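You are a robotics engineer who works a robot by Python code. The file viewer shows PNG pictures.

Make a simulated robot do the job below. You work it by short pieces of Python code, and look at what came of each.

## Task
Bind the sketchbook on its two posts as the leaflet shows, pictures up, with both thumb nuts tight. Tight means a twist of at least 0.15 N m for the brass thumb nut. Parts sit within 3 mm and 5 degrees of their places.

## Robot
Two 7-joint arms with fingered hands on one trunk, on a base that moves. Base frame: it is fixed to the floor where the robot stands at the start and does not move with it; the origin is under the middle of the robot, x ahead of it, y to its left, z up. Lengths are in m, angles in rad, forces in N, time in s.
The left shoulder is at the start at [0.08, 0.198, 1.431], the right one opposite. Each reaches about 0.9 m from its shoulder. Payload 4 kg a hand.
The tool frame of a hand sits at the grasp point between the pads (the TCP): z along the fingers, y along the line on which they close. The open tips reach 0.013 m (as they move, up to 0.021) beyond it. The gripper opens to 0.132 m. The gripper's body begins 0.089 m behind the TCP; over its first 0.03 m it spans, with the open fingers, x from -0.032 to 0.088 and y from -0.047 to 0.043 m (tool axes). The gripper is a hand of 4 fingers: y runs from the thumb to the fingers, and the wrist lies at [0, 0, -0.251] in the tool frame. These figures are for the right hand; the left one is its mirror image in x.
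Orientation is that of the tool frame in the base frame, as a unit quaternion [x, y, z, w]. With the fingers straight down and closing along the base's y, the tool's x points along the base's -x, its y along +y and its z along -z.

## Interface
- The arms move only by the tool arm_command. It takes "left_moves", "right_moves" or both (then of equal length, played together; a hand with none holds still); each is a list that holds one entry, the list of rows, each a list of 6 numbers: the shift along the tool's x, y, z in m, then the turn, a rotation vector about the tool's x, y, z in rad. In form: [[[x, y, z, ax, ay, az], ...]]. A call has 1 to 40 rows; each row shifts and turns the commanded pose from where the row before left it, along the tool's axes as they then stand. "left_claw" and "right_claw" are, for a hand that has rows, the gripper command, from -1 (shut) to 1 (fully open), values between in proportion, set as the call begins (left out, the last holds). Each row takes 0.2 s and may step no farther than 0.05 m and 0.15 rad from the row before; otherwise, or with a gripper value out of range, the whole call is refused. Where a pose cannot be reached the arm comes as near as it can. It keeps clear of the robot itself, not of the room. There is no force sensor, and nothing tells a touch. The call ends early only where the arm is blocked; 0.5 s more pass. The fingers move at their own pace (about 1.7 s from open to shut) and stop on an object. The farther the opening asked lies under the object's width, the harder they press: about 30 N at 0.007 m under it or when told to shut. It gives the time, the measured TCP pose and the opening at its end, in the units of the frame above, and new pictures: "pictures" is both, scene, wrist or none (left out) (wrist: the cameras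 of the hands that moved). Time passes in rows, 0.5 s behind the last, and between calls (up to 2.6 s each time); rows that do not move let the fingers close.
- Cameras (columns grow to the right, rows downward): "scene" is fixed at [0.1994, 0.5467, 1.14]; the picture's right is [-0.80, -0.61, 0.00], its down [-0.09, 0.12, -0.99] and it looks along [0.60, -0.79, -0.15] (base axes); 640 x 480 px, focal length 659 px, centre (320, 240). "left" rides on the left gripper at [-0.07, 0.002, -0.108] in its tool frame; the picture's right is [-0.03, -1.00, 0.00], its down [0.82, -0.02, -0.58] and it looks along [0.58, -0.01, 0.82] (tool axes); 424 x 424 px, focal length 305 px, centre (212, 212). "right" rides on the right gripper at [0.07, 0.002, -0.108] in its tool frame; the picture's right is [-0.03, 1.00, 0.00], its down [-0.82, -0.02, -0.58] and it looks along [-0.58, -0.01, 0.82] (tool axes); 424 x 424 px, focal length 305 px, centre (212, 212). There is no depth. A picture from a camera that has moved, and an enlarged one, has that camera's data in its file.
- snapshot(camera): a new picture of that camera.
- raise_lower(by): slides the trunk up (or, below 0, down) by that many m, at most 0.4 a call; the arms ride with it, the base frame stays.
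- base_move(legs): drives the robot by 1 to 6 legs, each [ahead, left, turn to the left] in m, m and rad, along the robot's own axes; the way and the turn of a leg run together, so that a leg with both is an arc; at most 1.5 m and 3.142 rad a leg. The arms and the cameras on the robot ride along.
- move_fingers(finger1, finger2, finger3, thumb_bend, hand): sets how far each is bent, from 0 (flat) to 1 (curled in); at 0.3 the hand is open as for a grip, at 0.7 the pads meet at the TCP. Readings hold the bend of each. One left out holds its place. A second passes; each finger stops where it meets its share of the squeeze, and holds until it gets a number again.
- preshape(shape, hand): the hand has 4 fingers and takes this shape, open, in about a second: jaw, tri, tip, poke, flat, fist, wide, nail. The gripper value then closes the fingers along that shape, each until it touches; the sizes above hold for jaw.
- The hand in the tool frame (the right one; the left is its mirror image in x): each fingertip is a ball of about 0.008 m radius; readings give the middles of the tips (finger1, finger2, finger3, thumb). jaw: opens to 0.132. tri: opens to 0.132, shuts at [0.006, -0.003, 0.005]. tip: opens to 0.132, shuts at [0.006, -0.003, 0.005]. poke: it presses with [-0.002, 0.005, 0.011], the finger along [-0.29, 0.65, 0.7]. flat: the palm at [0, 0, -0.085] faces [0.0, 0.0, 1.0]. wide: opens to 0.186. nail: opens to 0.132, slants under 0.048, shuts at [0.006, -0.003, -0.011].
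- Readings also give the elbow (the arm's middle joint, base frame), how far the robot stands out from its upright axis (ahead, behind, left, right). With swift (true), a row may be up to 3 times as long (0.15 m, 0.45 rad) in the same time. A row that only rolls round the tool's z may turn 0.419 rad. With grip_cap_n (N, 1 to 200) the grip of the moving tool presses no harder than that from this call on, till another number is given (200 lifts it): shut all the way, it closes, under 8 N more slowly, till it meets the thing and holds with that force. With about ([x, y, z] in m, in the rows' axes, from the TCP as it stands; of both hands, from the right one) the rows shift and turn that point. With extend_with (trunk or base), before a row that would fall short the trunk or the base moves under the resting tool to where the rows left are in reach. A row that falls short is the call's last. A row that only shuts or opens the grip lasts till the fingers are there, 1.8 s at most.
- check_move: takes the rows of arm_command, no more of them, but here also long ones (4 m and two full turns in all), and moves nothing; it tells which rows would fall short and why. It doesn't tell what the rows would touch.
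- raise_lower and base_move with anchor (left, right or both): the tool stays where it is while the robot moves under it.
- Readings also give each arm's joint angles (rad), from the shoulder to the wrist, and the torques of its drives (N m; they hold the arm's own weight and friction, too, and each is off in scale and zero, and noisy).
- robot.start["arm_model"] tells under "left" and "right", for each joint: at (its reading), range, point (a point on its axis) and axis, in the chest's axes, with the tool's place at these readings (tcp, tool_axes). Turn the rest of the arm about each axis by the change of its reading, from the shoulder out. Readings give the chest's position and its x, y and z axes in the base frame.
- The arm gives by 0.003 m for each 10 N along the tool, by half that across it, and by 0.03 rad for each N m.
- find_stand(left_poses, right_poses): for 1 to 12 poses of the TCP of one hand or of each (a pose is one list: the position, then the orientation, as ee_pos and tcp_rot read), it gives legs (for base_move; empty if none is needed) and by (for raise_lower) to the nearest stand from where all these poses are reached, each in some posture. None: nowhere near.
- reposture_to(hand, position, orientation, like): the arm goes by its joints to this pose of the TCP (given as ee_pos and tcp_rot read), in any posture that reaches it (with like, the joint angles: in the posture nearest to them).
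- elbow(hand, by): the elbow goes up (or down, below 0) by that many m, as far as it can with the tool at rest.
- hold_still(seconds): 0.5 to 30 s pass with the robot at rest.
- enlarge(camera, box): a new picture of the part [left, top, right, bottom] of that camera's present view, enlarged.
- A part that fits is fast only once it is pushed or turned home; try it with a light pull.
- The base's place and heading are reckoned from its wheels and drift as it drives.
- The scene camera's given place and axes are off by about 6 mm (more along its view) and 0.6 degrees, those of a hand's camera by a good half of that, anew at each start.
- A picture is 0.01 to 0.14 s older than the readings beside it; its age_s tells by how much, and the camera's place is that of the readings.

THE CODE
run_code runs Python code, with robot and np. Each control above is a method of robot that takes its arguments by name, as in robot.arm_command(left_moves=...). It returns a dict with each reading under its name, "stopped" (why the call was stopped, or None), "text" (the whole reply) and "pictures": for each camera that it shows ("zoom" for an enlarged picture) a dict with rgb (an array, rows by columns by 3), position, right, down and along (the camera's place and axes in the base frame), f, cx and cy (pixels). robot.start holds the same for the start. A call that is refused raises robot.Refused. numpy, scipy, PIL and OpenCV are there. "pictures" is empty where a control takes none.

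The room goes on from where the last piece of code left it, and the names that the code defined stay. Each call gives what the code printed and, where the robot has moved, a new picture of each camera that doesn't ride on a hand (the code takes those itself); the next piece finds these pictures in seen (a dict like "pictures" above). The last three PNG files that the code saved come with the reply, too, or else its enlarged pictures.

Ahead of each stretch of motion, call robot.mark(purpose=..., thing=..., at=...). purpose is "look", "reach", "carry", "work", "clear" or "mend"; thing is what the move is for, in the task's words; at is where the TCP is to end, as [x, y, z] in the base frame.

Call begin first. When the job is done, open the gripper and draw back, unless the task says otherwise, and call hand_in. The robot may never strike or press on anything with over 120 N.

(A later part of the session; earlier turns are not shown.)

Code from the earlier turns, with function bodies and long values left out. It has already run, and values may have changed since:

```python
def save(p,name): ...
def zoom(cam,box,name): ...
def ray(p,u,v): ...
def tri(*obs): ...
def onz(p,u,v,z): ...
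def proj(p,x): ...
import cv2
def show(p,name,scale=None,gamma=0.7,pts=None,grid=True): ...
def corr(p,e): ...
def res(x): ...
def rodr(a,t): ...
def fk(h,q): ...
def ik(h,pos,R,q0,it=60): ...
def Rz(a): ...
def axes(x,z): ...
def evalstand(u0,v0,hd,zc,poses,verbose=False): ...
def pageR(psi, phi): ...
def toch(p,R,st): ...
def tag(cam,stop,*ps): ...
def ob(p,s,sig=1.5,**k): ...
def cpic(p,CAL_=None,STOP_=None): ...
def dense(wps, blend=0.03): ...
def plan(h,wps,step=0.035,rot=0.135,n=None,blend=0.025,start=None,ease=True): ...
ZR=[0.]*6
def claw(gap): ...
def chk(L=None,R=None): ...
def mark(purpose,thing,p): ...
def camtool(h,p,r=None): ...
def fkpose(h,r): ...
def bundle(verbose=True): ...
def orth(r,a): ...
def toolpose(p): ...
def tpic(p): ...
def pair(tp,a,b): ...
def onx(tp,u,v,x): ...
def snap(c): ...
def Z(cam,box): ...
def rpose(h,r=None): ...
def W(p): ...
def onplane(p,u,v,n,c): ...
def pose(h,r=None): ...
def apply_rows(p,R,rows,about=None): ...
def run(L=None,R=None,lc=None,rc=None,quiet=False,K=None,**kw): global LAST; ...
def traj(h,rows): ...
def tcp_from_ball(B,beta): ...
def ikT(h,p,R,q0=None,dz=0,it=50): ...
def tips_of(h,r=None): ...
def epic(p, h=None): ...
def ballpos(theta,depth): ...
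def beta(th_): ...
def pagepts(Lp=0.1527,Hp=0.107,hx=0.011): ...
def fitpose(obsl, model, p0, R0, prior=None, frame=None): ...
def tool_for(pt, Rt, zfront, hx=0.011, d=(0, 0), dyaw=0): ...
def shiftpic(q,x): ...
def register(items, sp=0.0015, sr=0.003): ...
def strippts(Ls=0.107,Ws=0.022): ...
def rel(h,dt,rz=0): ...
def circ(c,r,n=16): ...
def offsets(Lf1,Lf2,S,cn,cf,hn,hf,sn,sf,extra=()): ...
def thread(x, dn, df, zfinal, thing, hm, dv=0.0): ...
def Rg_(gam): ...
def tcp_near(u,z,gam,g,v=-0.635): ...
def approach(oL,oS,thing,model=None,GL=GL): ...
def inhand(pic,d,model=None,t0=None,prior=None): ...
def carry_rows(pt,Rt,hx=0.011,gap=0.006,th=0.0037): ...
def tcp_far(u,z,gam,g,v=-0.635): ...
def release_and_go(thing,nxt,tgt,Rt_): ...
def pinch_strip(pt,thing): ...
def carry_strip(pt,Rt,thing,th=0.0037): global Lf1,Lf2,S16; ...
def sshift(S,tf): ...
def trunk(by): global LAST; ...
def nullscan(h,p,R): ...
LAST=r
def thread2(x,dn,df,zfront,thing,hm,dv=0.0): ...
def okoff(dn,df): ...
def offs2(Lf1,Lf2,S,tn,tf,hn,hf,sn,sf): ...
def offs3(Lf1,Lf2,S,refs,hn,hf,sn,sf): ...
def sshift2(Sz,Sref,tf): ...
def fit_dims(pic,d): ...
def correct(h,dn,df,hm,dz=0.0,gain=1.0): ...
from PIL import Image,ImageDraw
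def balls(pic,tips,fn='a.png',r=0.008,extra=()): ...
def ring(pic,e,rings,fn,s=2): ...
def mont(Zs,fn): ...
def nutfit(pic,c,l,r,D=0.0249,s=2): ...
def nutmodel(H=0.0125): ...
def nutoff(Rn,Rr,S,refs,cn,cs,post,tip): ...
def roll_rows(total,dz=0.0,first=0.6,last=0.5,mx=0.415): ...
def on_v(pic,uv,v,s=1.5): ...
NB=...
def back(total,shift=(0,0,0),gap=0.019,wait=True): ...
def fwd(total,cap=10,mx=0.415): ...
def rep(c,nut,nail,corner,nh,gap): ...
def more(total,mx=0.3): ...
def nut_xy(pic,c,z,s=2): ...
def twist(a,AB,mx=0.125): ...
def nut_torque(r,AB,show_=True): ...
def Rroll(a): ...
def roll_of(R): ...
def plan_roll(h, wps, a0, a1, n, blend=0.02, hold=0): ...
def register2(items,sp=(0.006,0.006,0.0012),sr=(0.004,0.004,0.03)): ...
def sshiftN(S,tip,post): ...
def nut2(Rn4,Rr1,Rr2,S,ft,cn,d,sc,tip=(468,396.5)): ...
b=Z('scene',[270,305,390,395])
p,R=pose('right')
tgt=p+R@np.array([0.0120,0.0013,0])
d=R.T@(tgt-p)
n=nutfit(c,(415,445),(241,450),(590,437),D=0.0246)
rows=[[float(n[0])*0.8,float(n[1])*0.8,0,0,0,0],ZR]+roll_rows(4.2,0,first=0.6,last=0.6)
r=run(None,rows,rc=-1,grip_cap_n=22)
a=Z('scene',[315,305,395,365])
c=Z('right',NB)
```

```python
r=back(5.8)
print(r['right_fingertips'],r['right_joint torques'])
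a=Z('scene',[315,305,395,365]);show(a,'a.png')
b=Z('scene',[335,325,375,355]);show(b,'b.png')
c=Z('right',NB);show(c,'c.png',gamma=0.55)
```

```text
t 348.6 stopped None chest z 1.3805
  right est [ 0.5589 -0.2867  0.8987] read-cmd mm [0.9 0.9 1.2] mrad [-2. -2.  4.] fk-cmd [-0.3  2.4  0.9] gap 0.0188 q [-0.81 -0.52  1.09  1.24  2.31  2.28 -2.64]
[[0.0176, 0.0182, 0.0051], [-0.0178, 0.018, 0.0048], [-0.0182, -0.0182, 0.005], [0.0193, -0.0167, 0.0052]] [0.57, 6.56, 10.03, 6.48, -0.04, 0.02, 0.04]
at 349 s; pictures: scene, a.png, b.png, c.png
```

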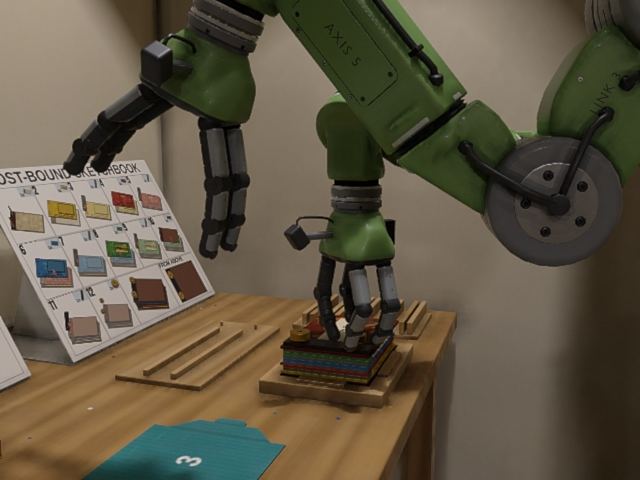

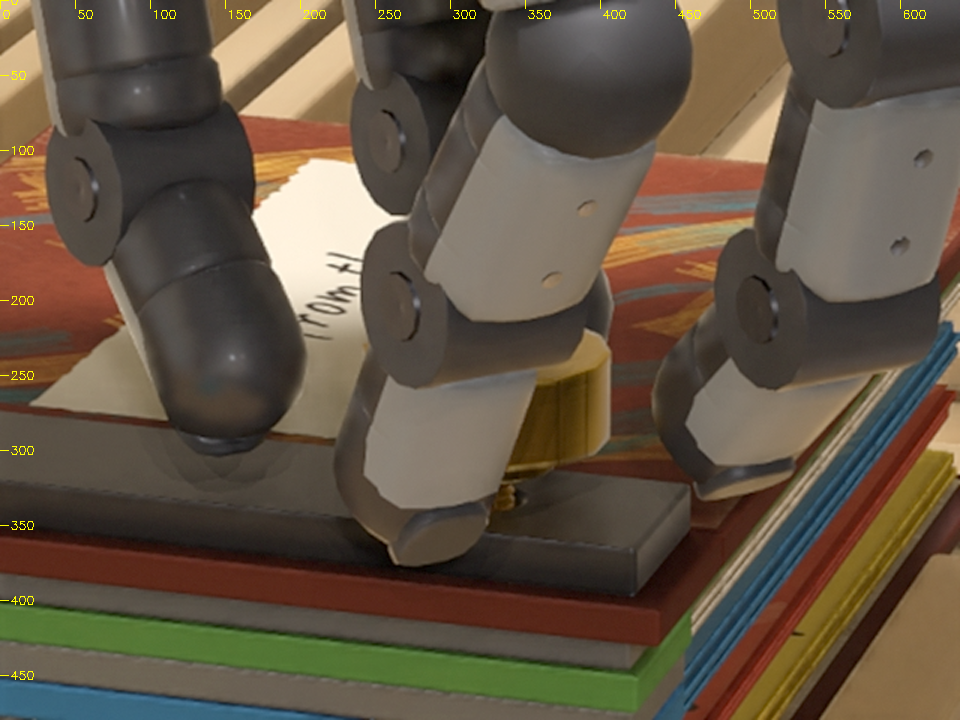

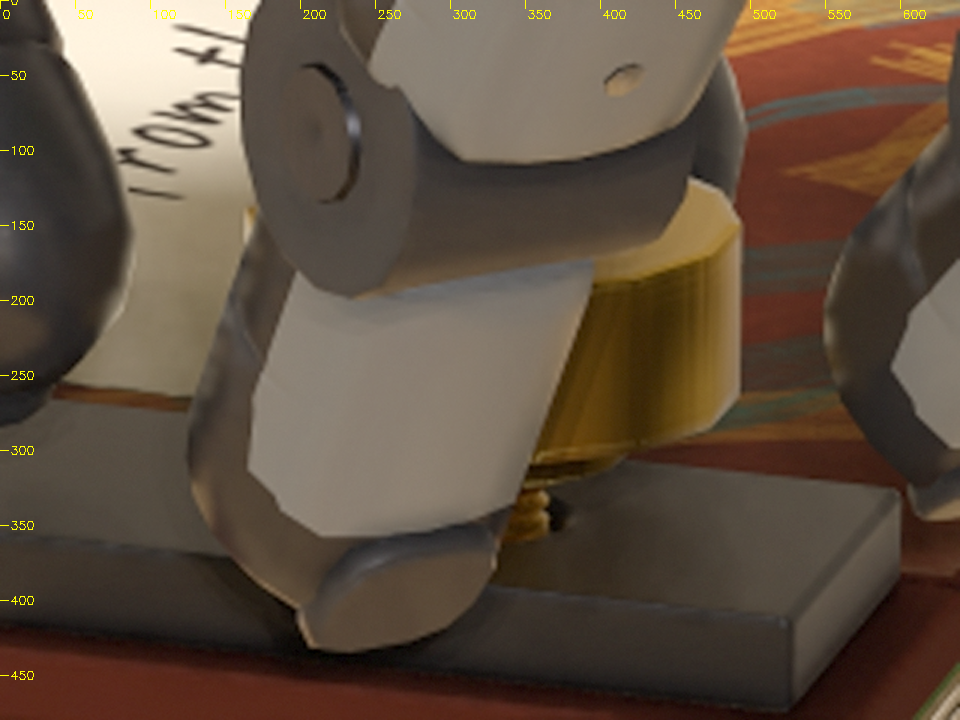

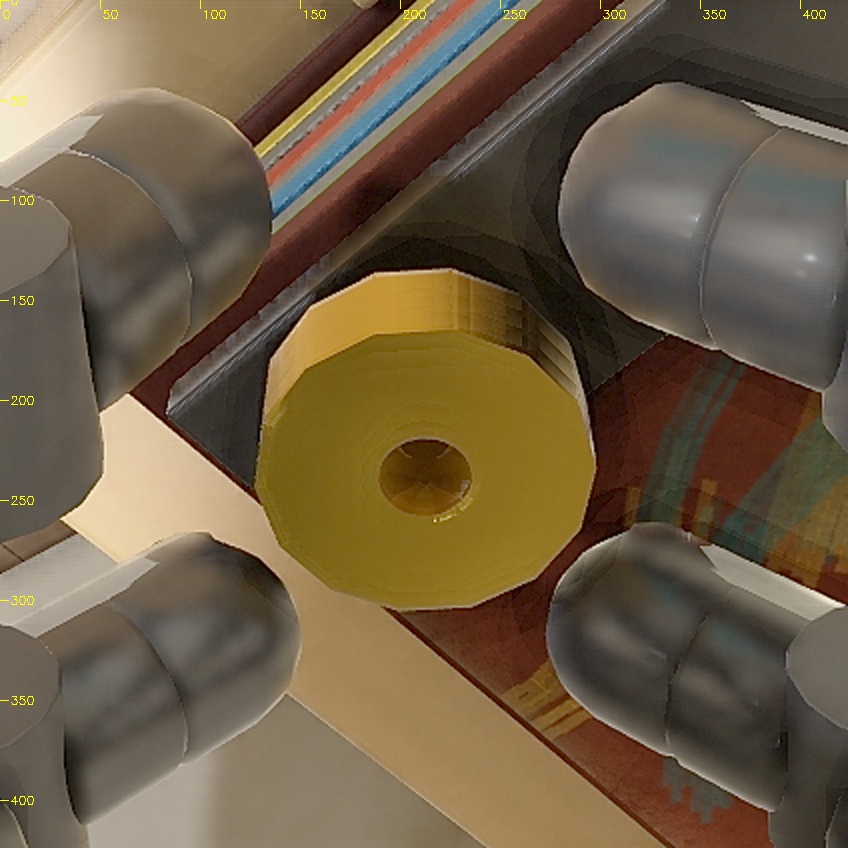

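```python
NEAR=[335,325,375,355]
HL=[b]
nutfit(c,(426,477),(255,485),(596,465),D=0.0246)
r=fwd(5.8,cap=22)
c1=Z('right',NB);show(c1,'c.png',gamma=0.55)
r=run(None,[ZR],rc=claw(0.019))
b=Z('scene',NEAR);show(b,'b.png');HL.append(b)
c=Z('right',NB);show(c,'a.png',gamma=0.55)
```

```text
nut top in tool [-0.0006  0.0004  0.0015] mid of rim [-0.0004  0.0004  0.0015]
t 352.9 stopped None chest z 1.3822
  right est [ 0.559  -0.2868  0.8987] read-cmd mm [ 0.7 -0.4  0.1] mrad [ 3. -1.  1.] fk-cmd [0.4 0.2 0.9] gap 0.0 q [-0.8  -0.05  0.2   1.87  2.    2.69  2.85]
  tips [[0.018, 0.0057, 0.0044], [-0.0174, 0.0041, 0.0042], [-0.0182, -0.0019, 0.0041], [0.0191, -0.0011, 0.0043]] torques [0.04, 8.73, 8.28, 6.2, 0.33, 0.55, 0.06]
t 353.9 stopped None chest z 1.3825
  right est [ 0.5593 -0.2867  0.8985] read-cmd mm [ 1.2  0.8 -0.7] mrad [4. 0. 4.] fk-cmd [-1.4  2.   0.1] gap 0.0177 q [-0.8  -0.05  0.19  1.86  2.    2.69  2.85]
at 354 s; pictures: scene, c.png, b.png, a.png
```

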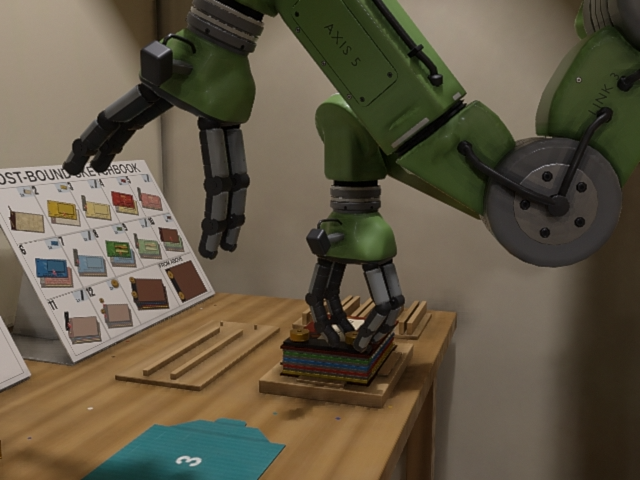

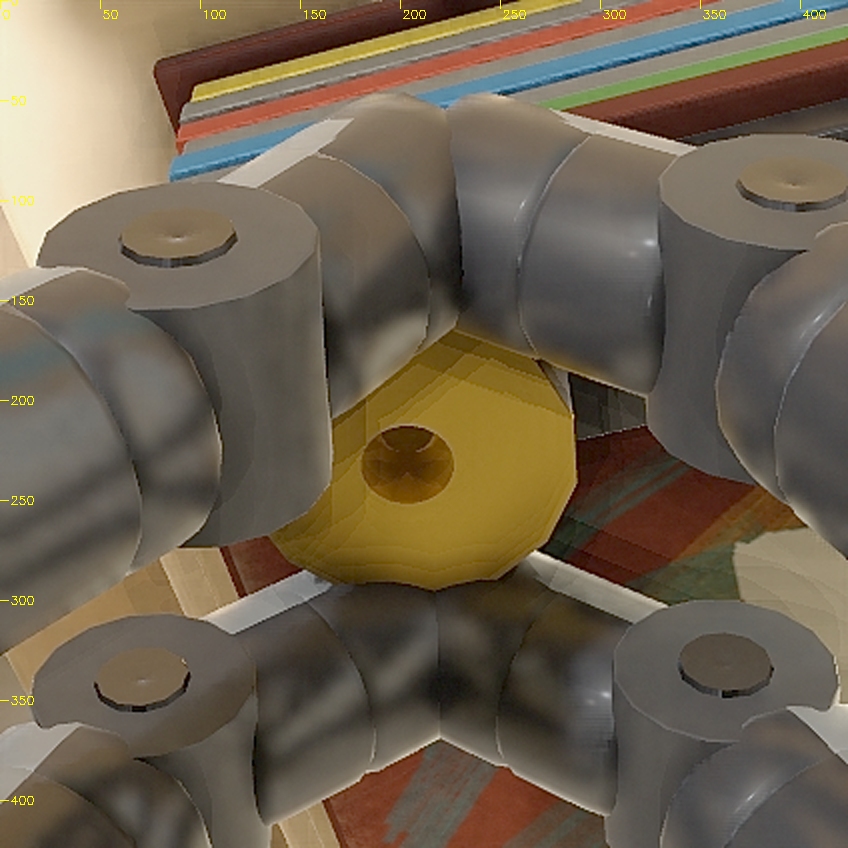

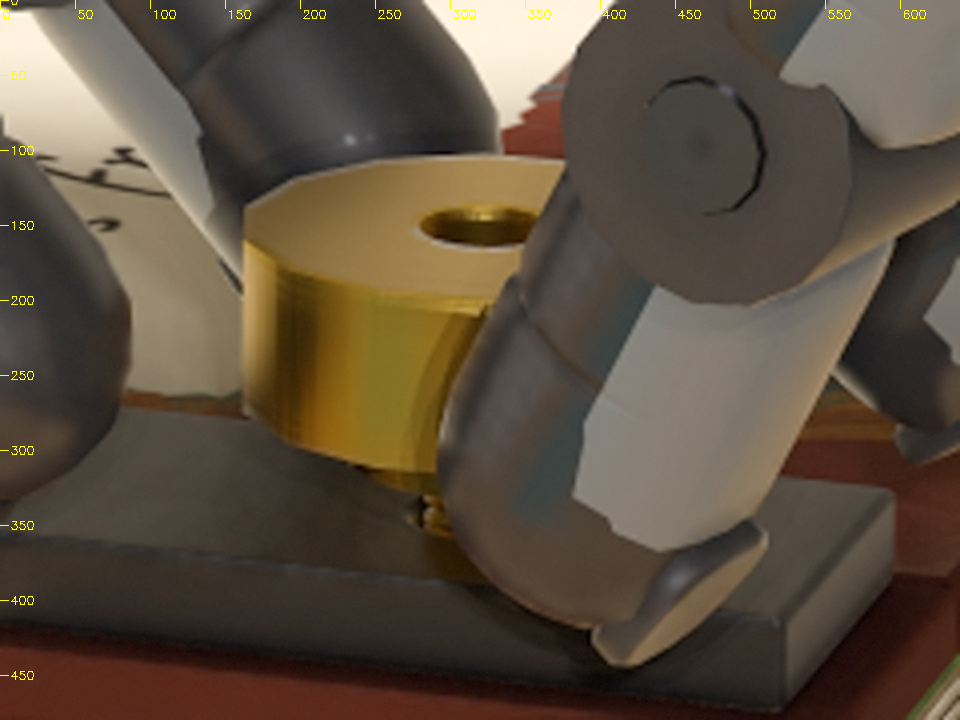

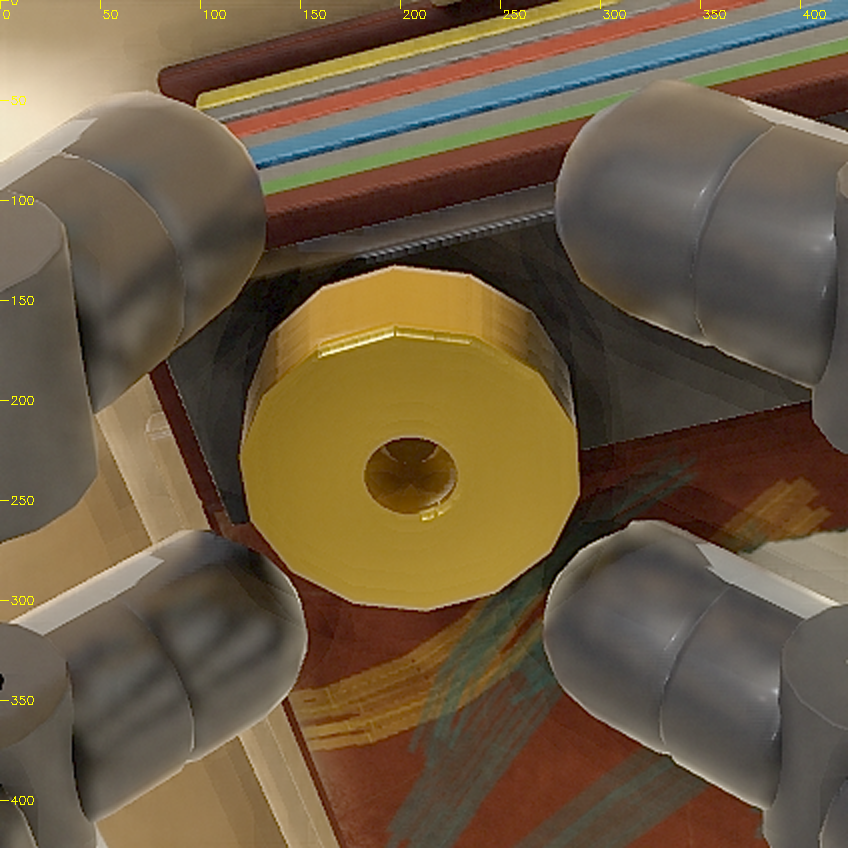

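```python
r=back(5.8,wait=False)
b=Z('scene',NEAR);HL.append(b)
im=np.hstack([HL[0]['rgb'][60:420,330:640],HL[2]['rgb'][60:420,330:640]])
im=((im/255.)**0.7*255).astype(np.uint8);im=cv2.resize(im,None,fx=2,fy=2,interpolation=cv2.INTER_CUBIC)
for y in range(0,im.shape[0],40): im[y,::4]=(0,255,255)
Image.fromarray(im).save('b.png')
c=Z('right',NB);show(c,'c.png',gamma=0.55)
```

```text
t 357.4 stopped None chest z 1.3825
  right est [ 0.5592 -0.2867  0.8987] read-cmd mm [-0.5 -0.3  0.5] mrad [-3.  1.  2.] fk-cmd [-1.7  1.3  1.1] gap 0.0177 q [-0.8  -0.53  1.1   1.23  2.32  2.26 -2.63]
at 357 s; pictures: scene, b.png, c.png
```

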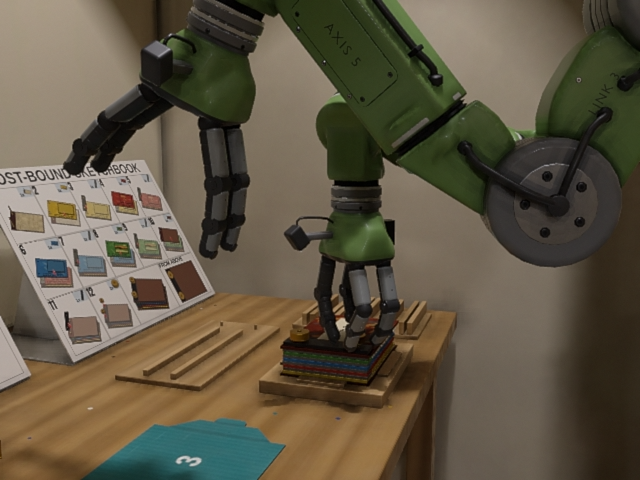

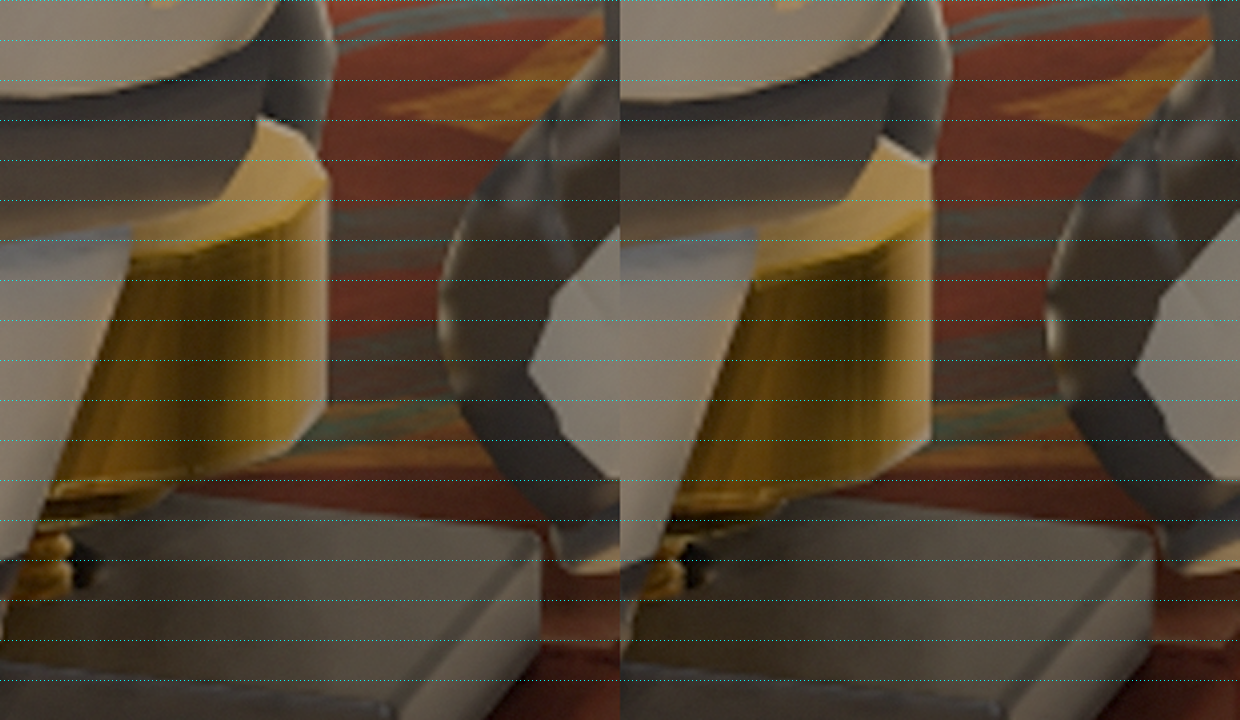

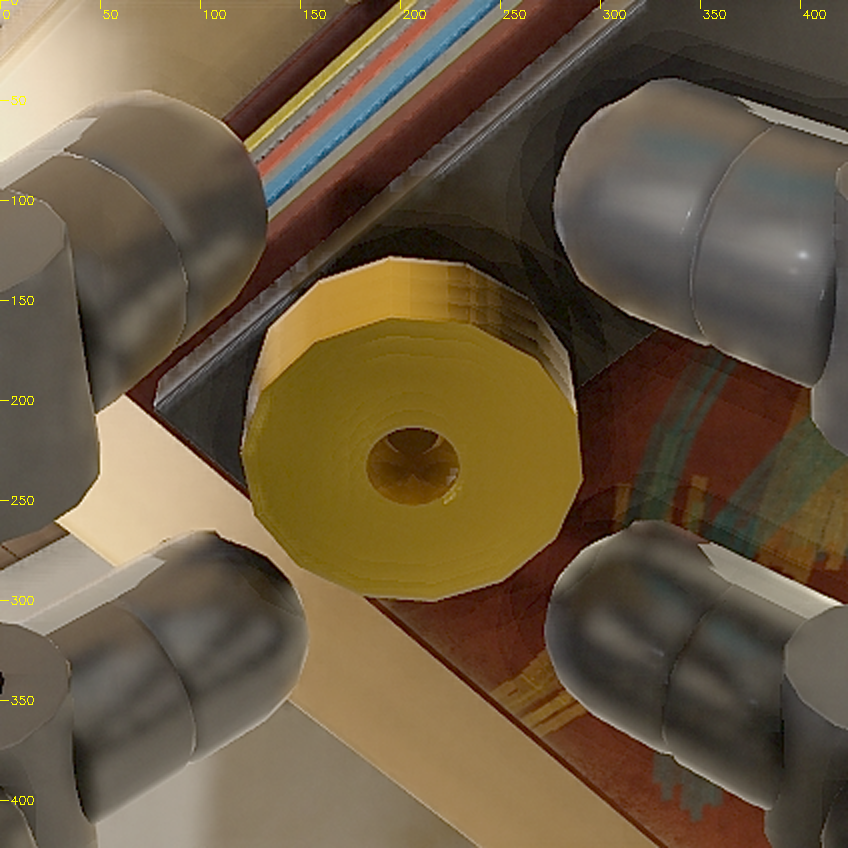

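```python
r=fwd(5.8,cap=22)
r=back(5.8,(0,0,-0.0004))
b=Z('scene',NEAR);HL.append(b)
c=Z('right',NB);show(c,'c.png',gamma=0.55)
def cmp2(i,j,name):
    im=np.hstack([HL[i]['rgb'][60:420,330:640],HL[j]['rgb'][60:420,330:640]])
    im=((im/255.)**0.7*255).astype(np.uint8);im=cv2.resize(im,None,fx=2,fy=2,interpolation=cv2.INTER_CUBIC)
    for y in range(0,im.shape[0],40): im[y,::4]=(0,255,255)
    Image.fromarray(im).save(name)
cmp2(2,3,'a.png')
r=fwd(5.8,cap=22)
r=run(None,[ZR],rc=claw(0.019))
b=Z('scene',NEAR);show(b,'b.png');HL.append(b)
c=Z('right',NB);show(c,'c.png',gamma=0.55)
```

```text
t 361.5 stopped None chest z 1.3825
  right est [ 0.5592 -0.2868  0.8986] read-cmd mm [-0.1 -0.3 -0.1] mrad [-1.  0. -3.] fk-cmd [-0.5  1.4  1.1] gap 0.0 q [-0.8  -0.04  0.17  1.88  1.99  2.7   2.84]
  tips [[0.0184, 0.0042, 0.0045], [-0.0178, 0.0039, 0.004], [-0.0182, -0.0028, 0.0041], [0.0193, -0.0034, 0.0048]] torques [-0.27, 8.19, 8.16, 6.12, 0.43, 0.39, 0.02]
t 365.9 stopped None chest z 1.3825
  right est [ 0.5591 -0.2869  0.8984] read-cmd mm [-0.3 -0.3  0.6] mrad [-0.  1.  4.] fk-cmd [-1.6  2.4  2.4] gap 0.0189 q [-0.8  -0.51  1.08  1.25  2.31  2.28 -2.65]
t 370.2 stopped None chest z 1.3822
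  right est [ 0.5592 -0.2867  0.8986] read-cmd mm [0.5 0.6 0.7] mrad [ 1. -2. -4.] fk-cmd [-1.9  0.6  0.2] gap 0.0001 q [-0.8  -0.03  0.15  1.89  1.99  2.7   2.84]
  tips [[0.0175, 0.0018, 0.004], [-0.0173, 0.0034, 0.0038], [-0.0184, -0.0029, 0.0032], [0.0199, -0.0038, 0.0048]] torques [-0.91, 7.61, 7.45, 6.1, 0.49, 0.48, 0.04]
t 371.1 stopped None chest z 1.3831
  right est [ 0.559  -0.2866  0.8984] read-cmd mm [-0.8  0.7 -0.6] mrad [-1.  0. -3.] fk-cmd [-0.9  1.9  1.6] gap 0.0181 q [-0.8  -0.03  0.15  1.89  1.98  2.7   2.84]
at 371 s; pictures: scene, a.png, b.png, c.png
```

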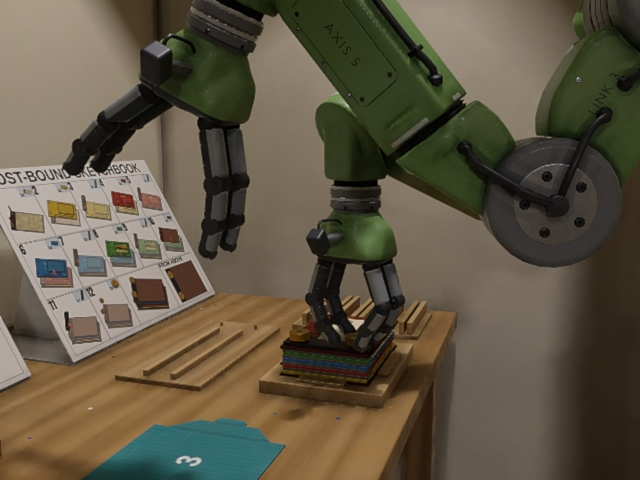

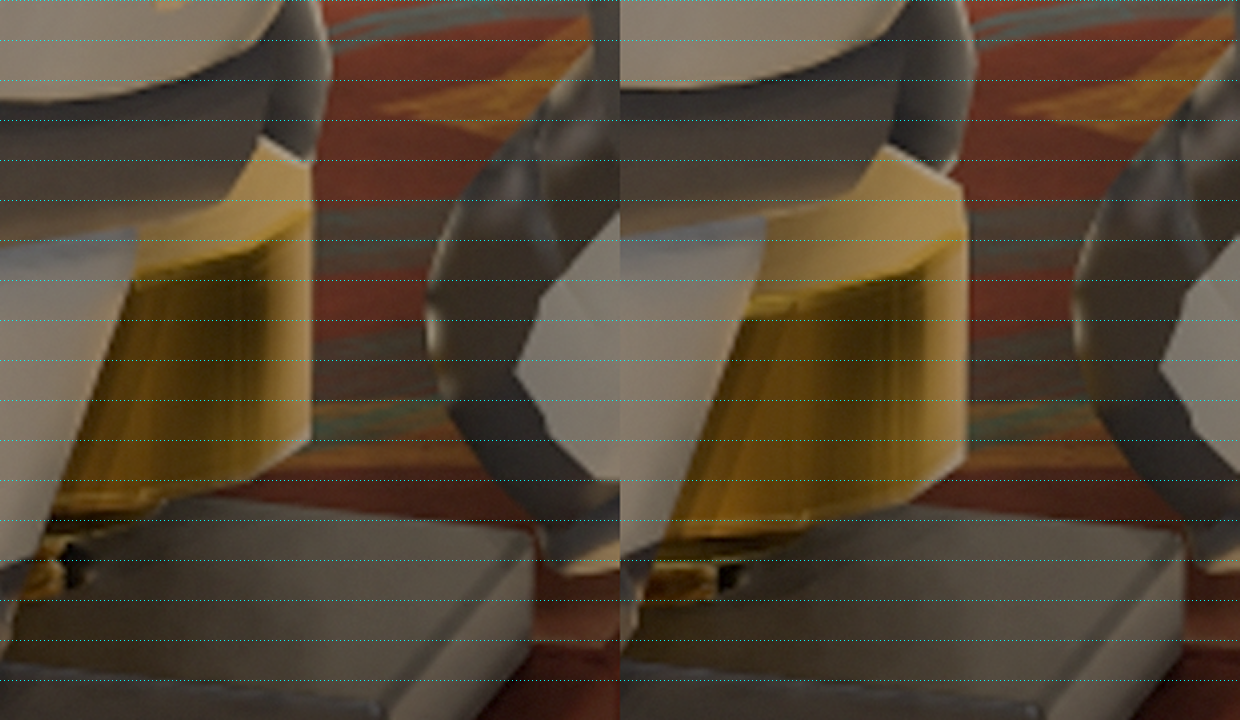

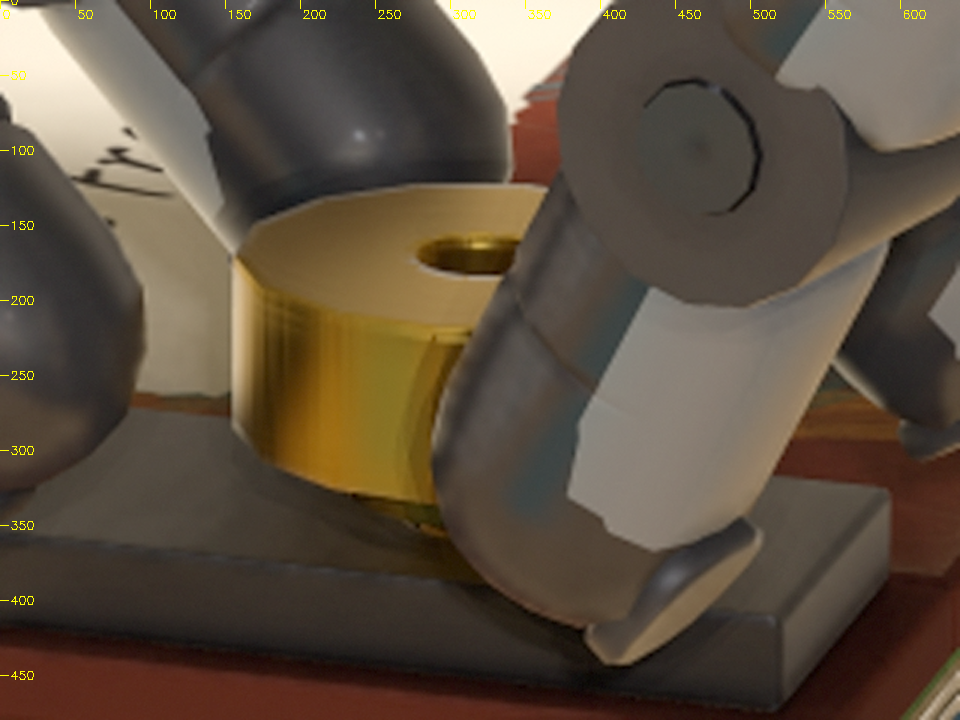

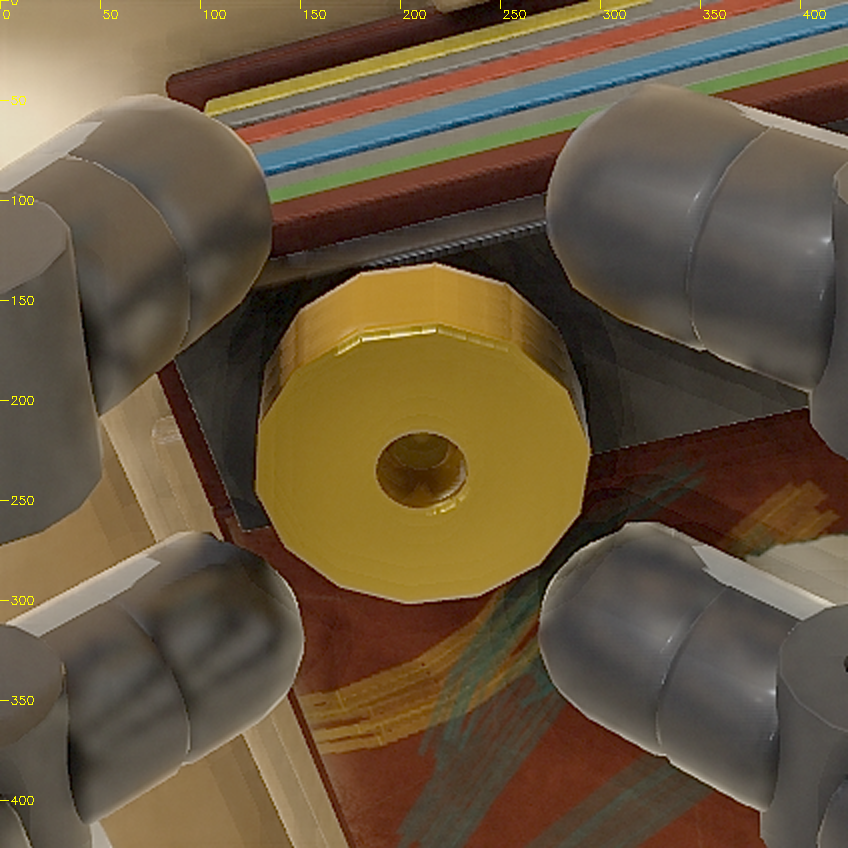

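```python
r=back(5.8,(0,0,-0.0005),wait=False)
b=Z('scene',NEAR);HL.append(b)
r=fwd(5.8,cap=22)
c1=Z('right',NB);show(c1,'a.png',gamma=0.55)
r=run(None,[ZR],rc=claw(0.019))
b=Z('scene',NEAR);show(b,'b.png');HL.append(b)
c=Z('right',NB);show(c,'c.png',gamma=0.55)
```

```text
t 374.7 stopped None chest z 1.3832
  right est [ 0.5589 -0.2861  0.8976] read-cmd mm [-0.4  1.7 -1.3] mrad [5. 3. 7.] fk-cmd [-1.1  0.9  0.6] gap 0.0185 q [-0.8  -0.5   1.05  1.26  2.31  2.29 -2.65]
t 379.0 stopped None chest z 1.3832
  right est [ 0.5592 -0.2862  0.8976] read-cmd mm [ 1.  -0.4  0.1] mrad [ 2. -3. -4.] fk-cmd [-1.  -0.1  1.4] gap 0.0001 q [-0.8  -0.02  0.13  1.9   2.    2.7   2.84]
  tips [[0.0184, 0.0029, 0.0035], [-0.0179, 0.0028, 0.0037], [-0.0176, -0.0037, 0.0024], [0.0195, -0.0039, 0.0045]] torques [-0.05, 8.23, 8.25, 7.0, 0.06, 0.04, 0.08]
t 380.0 stopped None chest z 1.3832
  right est [ 0.5594 -0.2862  0.8978] read-cmd mm [0.9 0.2 0.6] mrad [ 0. -1. -0.] fk-cmd [-0.7  0.5  2. ] gap 0.0187 q [-0.8  -0.02  0.14  1.9   2.    2.7   2.84]
at 380 s; pictures: scene, a.png, b.png, c.png
```

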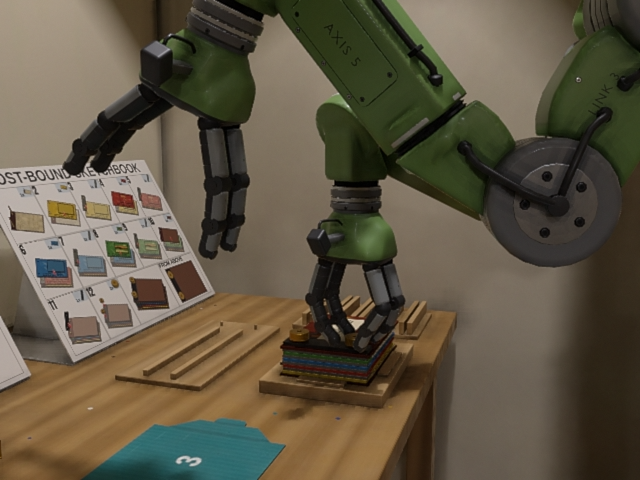

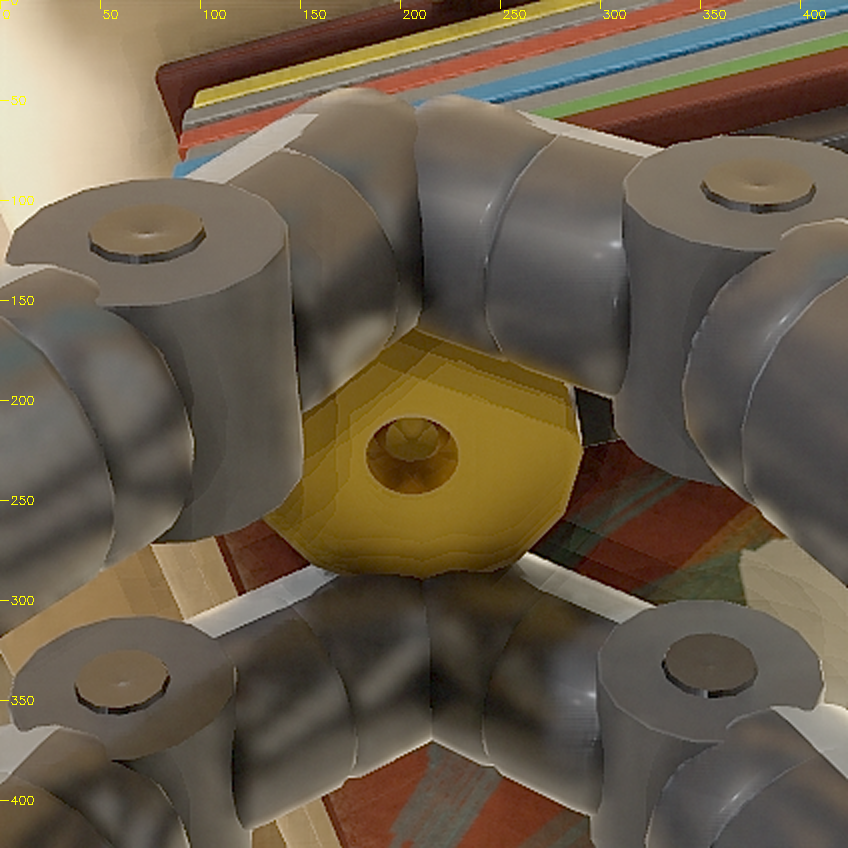

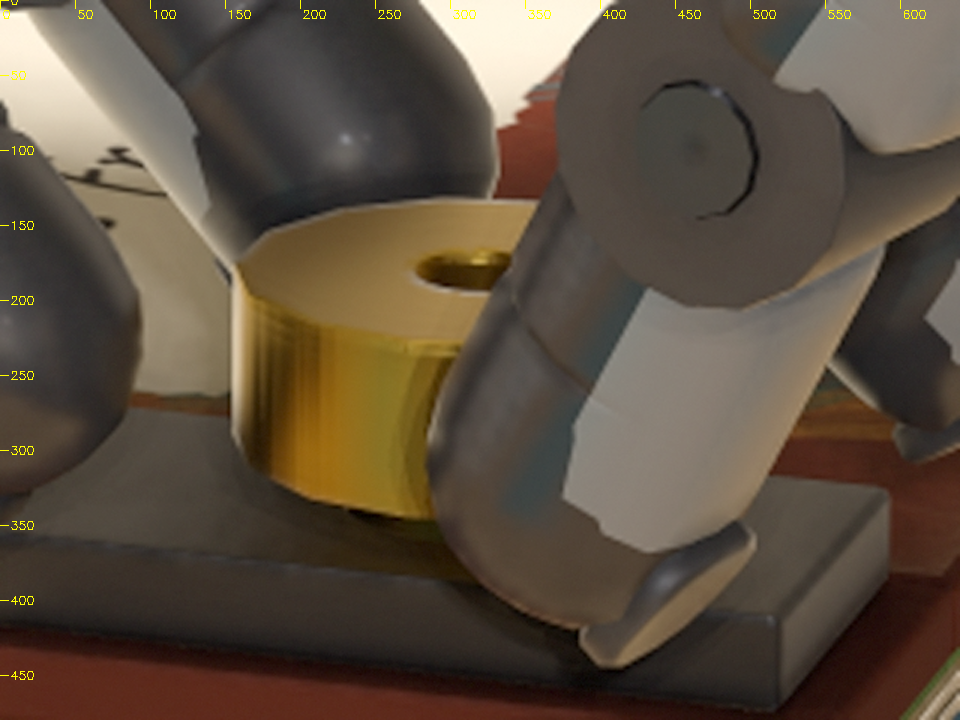

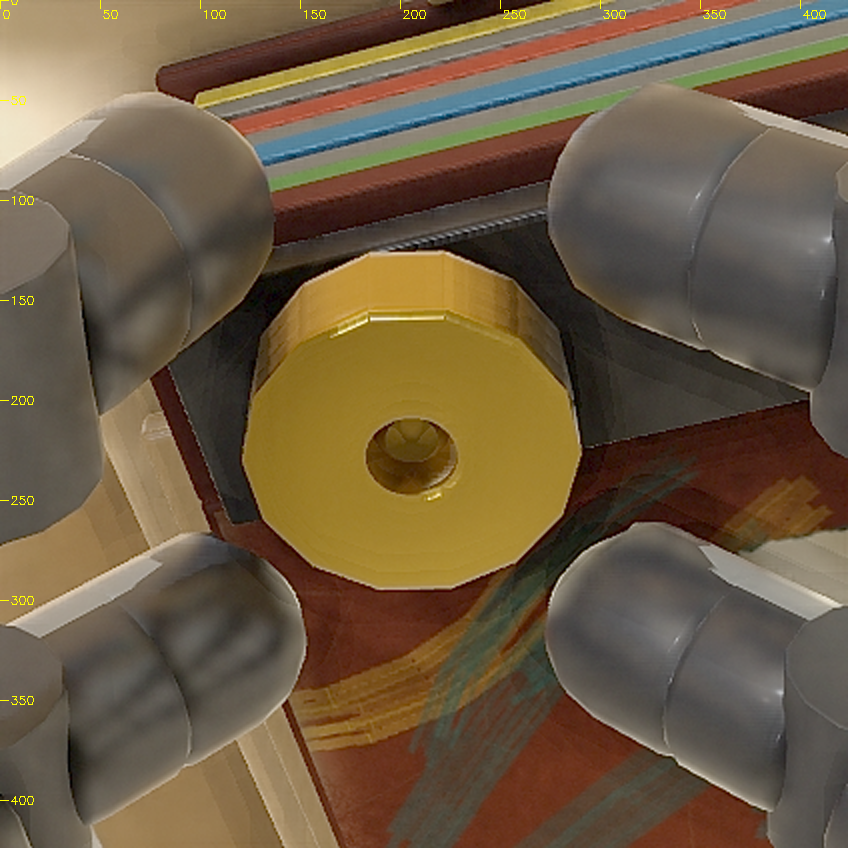

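```python
r=back(5.8,wait=False)
print(r['right_joint torques'])
b=Z('scene',NEAR);HL.append(b);show(b,'a.png')
r=fwd(3.0,cap=22)
nut_torque(r,[0,0,0])
b=Z('scene',NEAR);show(b,'b.png');HL.append(b)
c=Z('right',NB);show(c,'c.png',gamma=0.55)
```

```text
t 383.5 stopped None chest z 1.3832
  right est [ 0.5591 -0.2864  0.8981] read-cmd mm [-1.3 -0.7  1.2] mrad [1. 4. 7.] fk-cmd [-1.9 -0.1  1.9] gap 0.019 q [-0.8  -0.5   1.04  1.27  2.3   2.3  -2.66]
[0.2, 5.68, 9.85, 6.69, -0.06, 0.14, 0.07]
t 386.7 stopped None chest z 1.382
  right est [ 0.5589 -0.2866  0.898 ] read-cmd mm [-0.8 -1.  -0.4] mrad [ 2. -2. -2.] fk-cmd [-0.7  1.2  0.2] gap 0.0 q [-0.8  -0.25  0.57  1.63  2.13  2.52  0.18]
  tips [[0.0179, 0.0047, 0.0041], [-0.0181, 0.0024, 0.0042], [-0.0179, -0.0032, 0.003], [0.0187, -0.0019, 0.0037]] torques [-0.8, 7.45, 8.7, 6.35, 0.33, 0.37, 0.07]
  side force tool x,y [-1.5  1.4] twist on nut 0.035
at 387 s; pictures: scene, a.png, b.png, c.png
```

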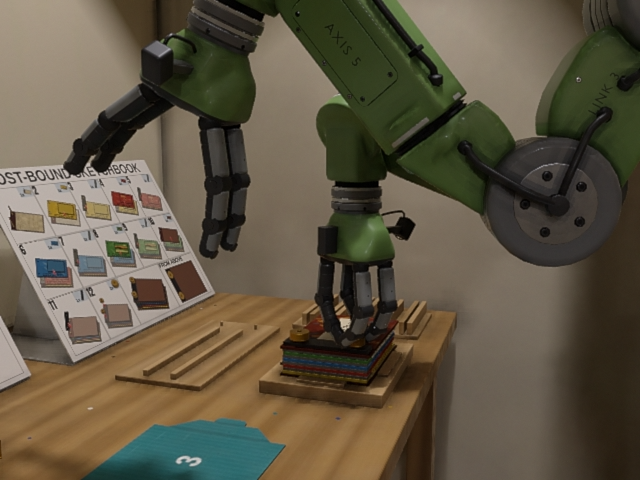

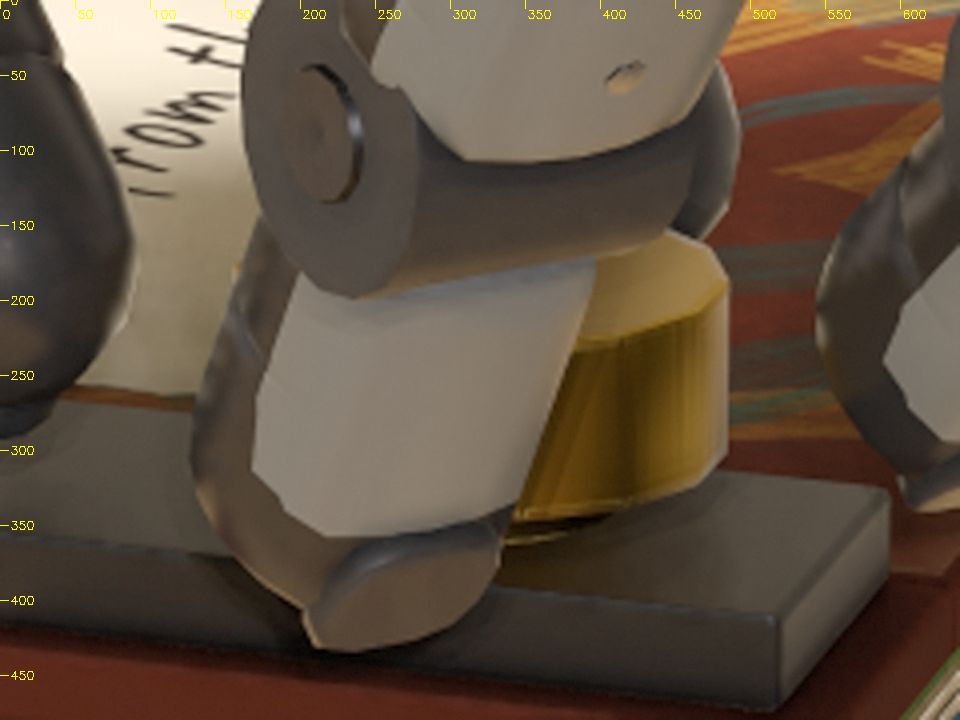

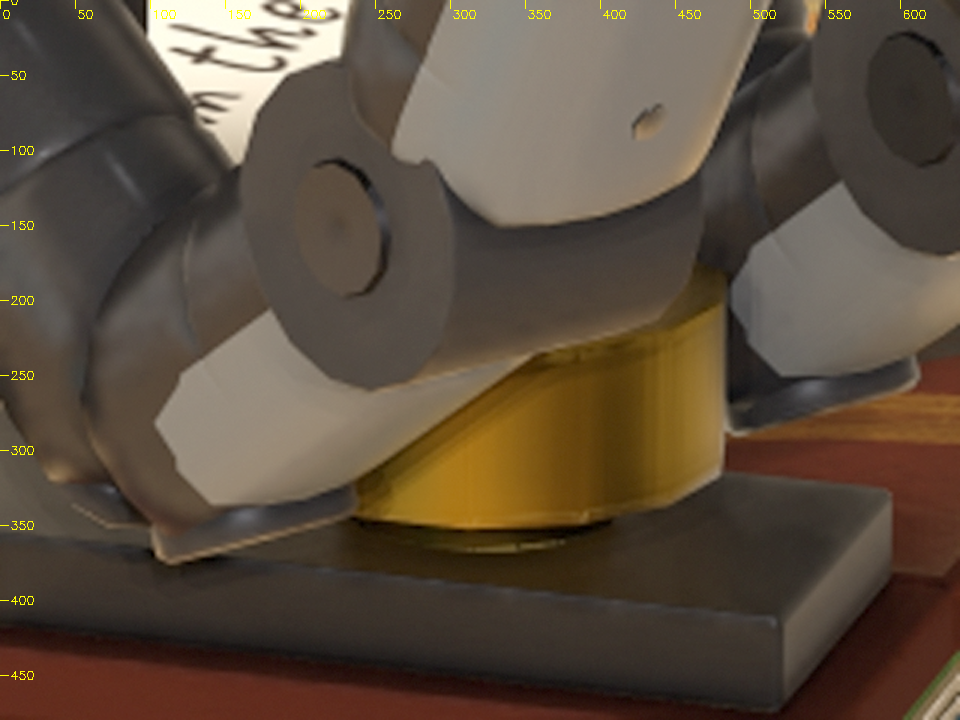

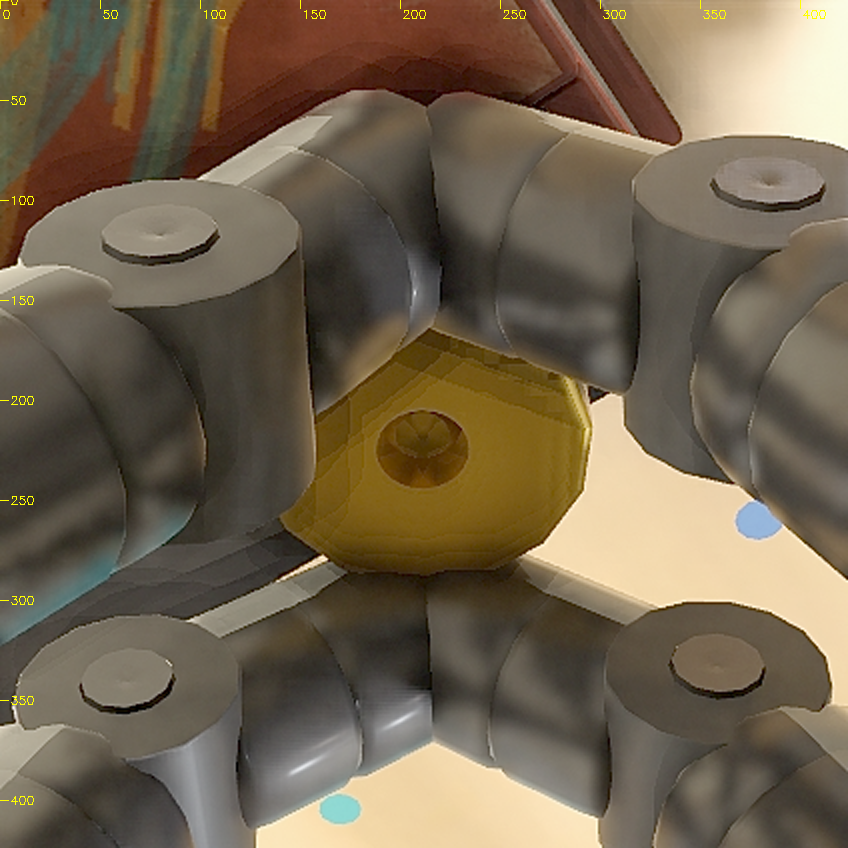

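```python
r=more(1.35,mx=0.35)
nut_torque(r,[0,0,0])
b=Z('scene',NEAR);show(b,'b.png');HL.append(b)
c2=Z('right',NB);show(c2,'c.png',gamma=0.55)
print(roll_of(pose('right')[1]),pose('right'))
```

```text
t 388.4 stopped None chest z 1.3819
  right est [ 0.5588 -0.2868  0.8979] read-cmd mm [-0.5 -0.9 -0.3] mrad [-2.  3.  4.] fk-cmd [-1.1  0.3 -0.4] gap 0.0 q [-0.8  -0.13  0.35  1.76  2.05  2.63  1.44]
  tips [[0.0179, 0.0047, 0.0041], [-0.018, 0.004, 0.0039], [-0.0179, -0.0032, 0.003], [0.0187, -0.0019, 0.0037]] torques [0.58, 6.58, 7.88, 5.71, -0.3, -0.06, 0.0]
  side force tool x,y [-0.6 -0.7] twist on nut -0.035
-1.2030433940311391 (array([ 0.5588, -0.2868,  0.8979]), array([[-0.9331,  0.3595, -0.0008],
       [ 0.3595,  0.9331, -0.0017],
       [ 0.0001, -0.0018, -1.    ]]))
at 388 s; pictures: scene, b.png, c.png
```

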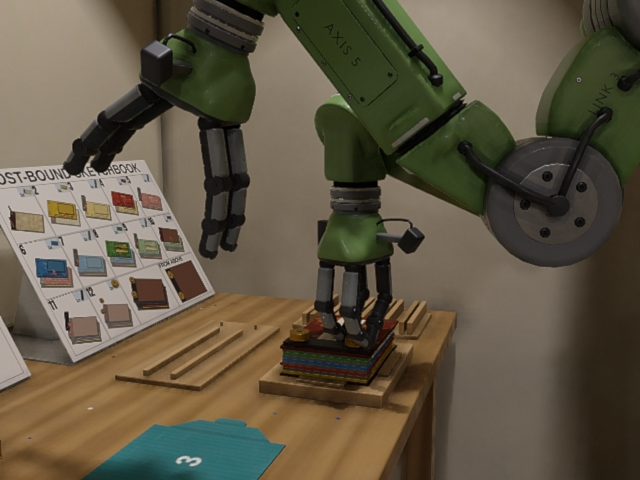

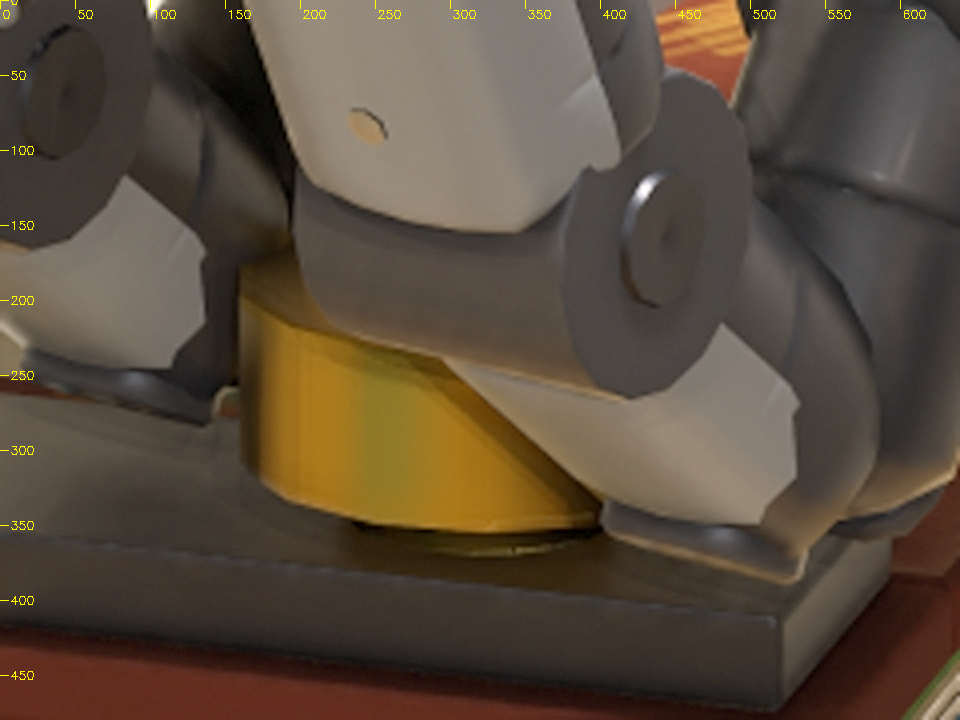

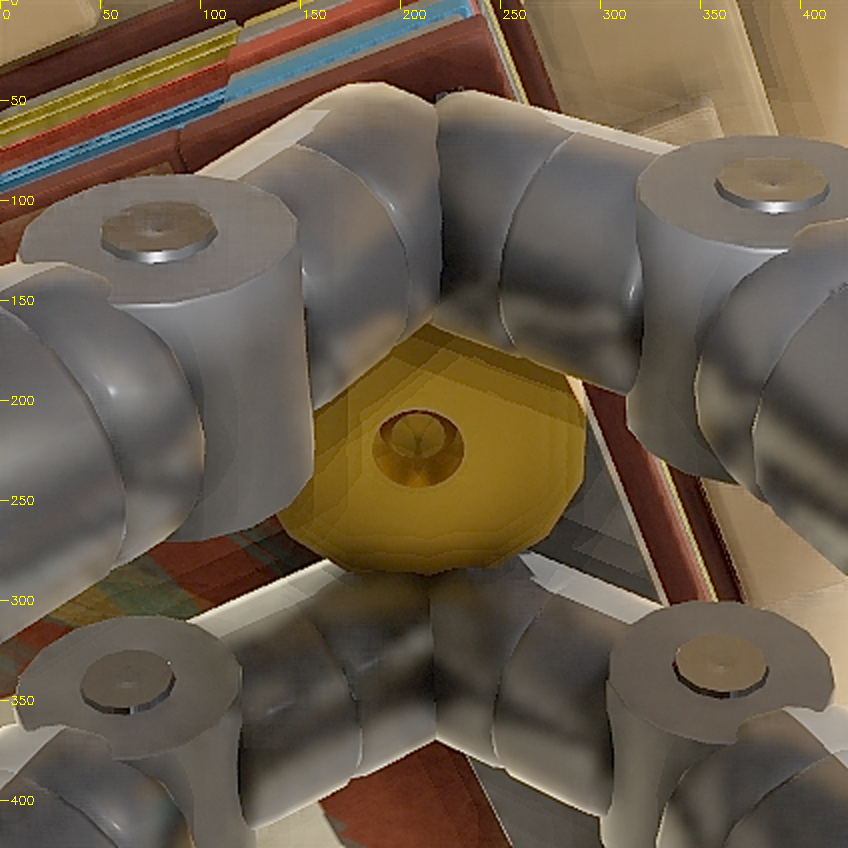

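```python
r=more(1.45,mx=0.35)
nut_torque(r,[0,0,0])
b=Z('scene',NEAR);show(b,'b.png');HL.append(b)
c2=Z('right',NB);show(c2,'c.png',gamma=0.55)
```

```text
t 389.9 stopped None chest z 1.3819
  right est [ 0.5585 -0.287   0.8979] read-cmd mm [-0.8 -0.7 -0.2] mrad [-1.  0.  1.] fk-cmd [-1.3  0.6 -0.1] gap 0.0 q [-0.8  -0.02  0.13  1.9   1.99  2.7   2.83]
  tips [[0.0179, 0.0047, 0.0041], [-0.018, 0.004, 0.0039], [-0.0179, -0.0032, 0.003], [0.0187, -0.0019, 0.0037]] torques [0.65, 7.37, 7.5, 6.14, 0.03, 0.18, 0.06]
  side force tool x,y [ 1. -0.] twist on nut 0.025
at 391 s; pictures: scene, b.png, c.png
```

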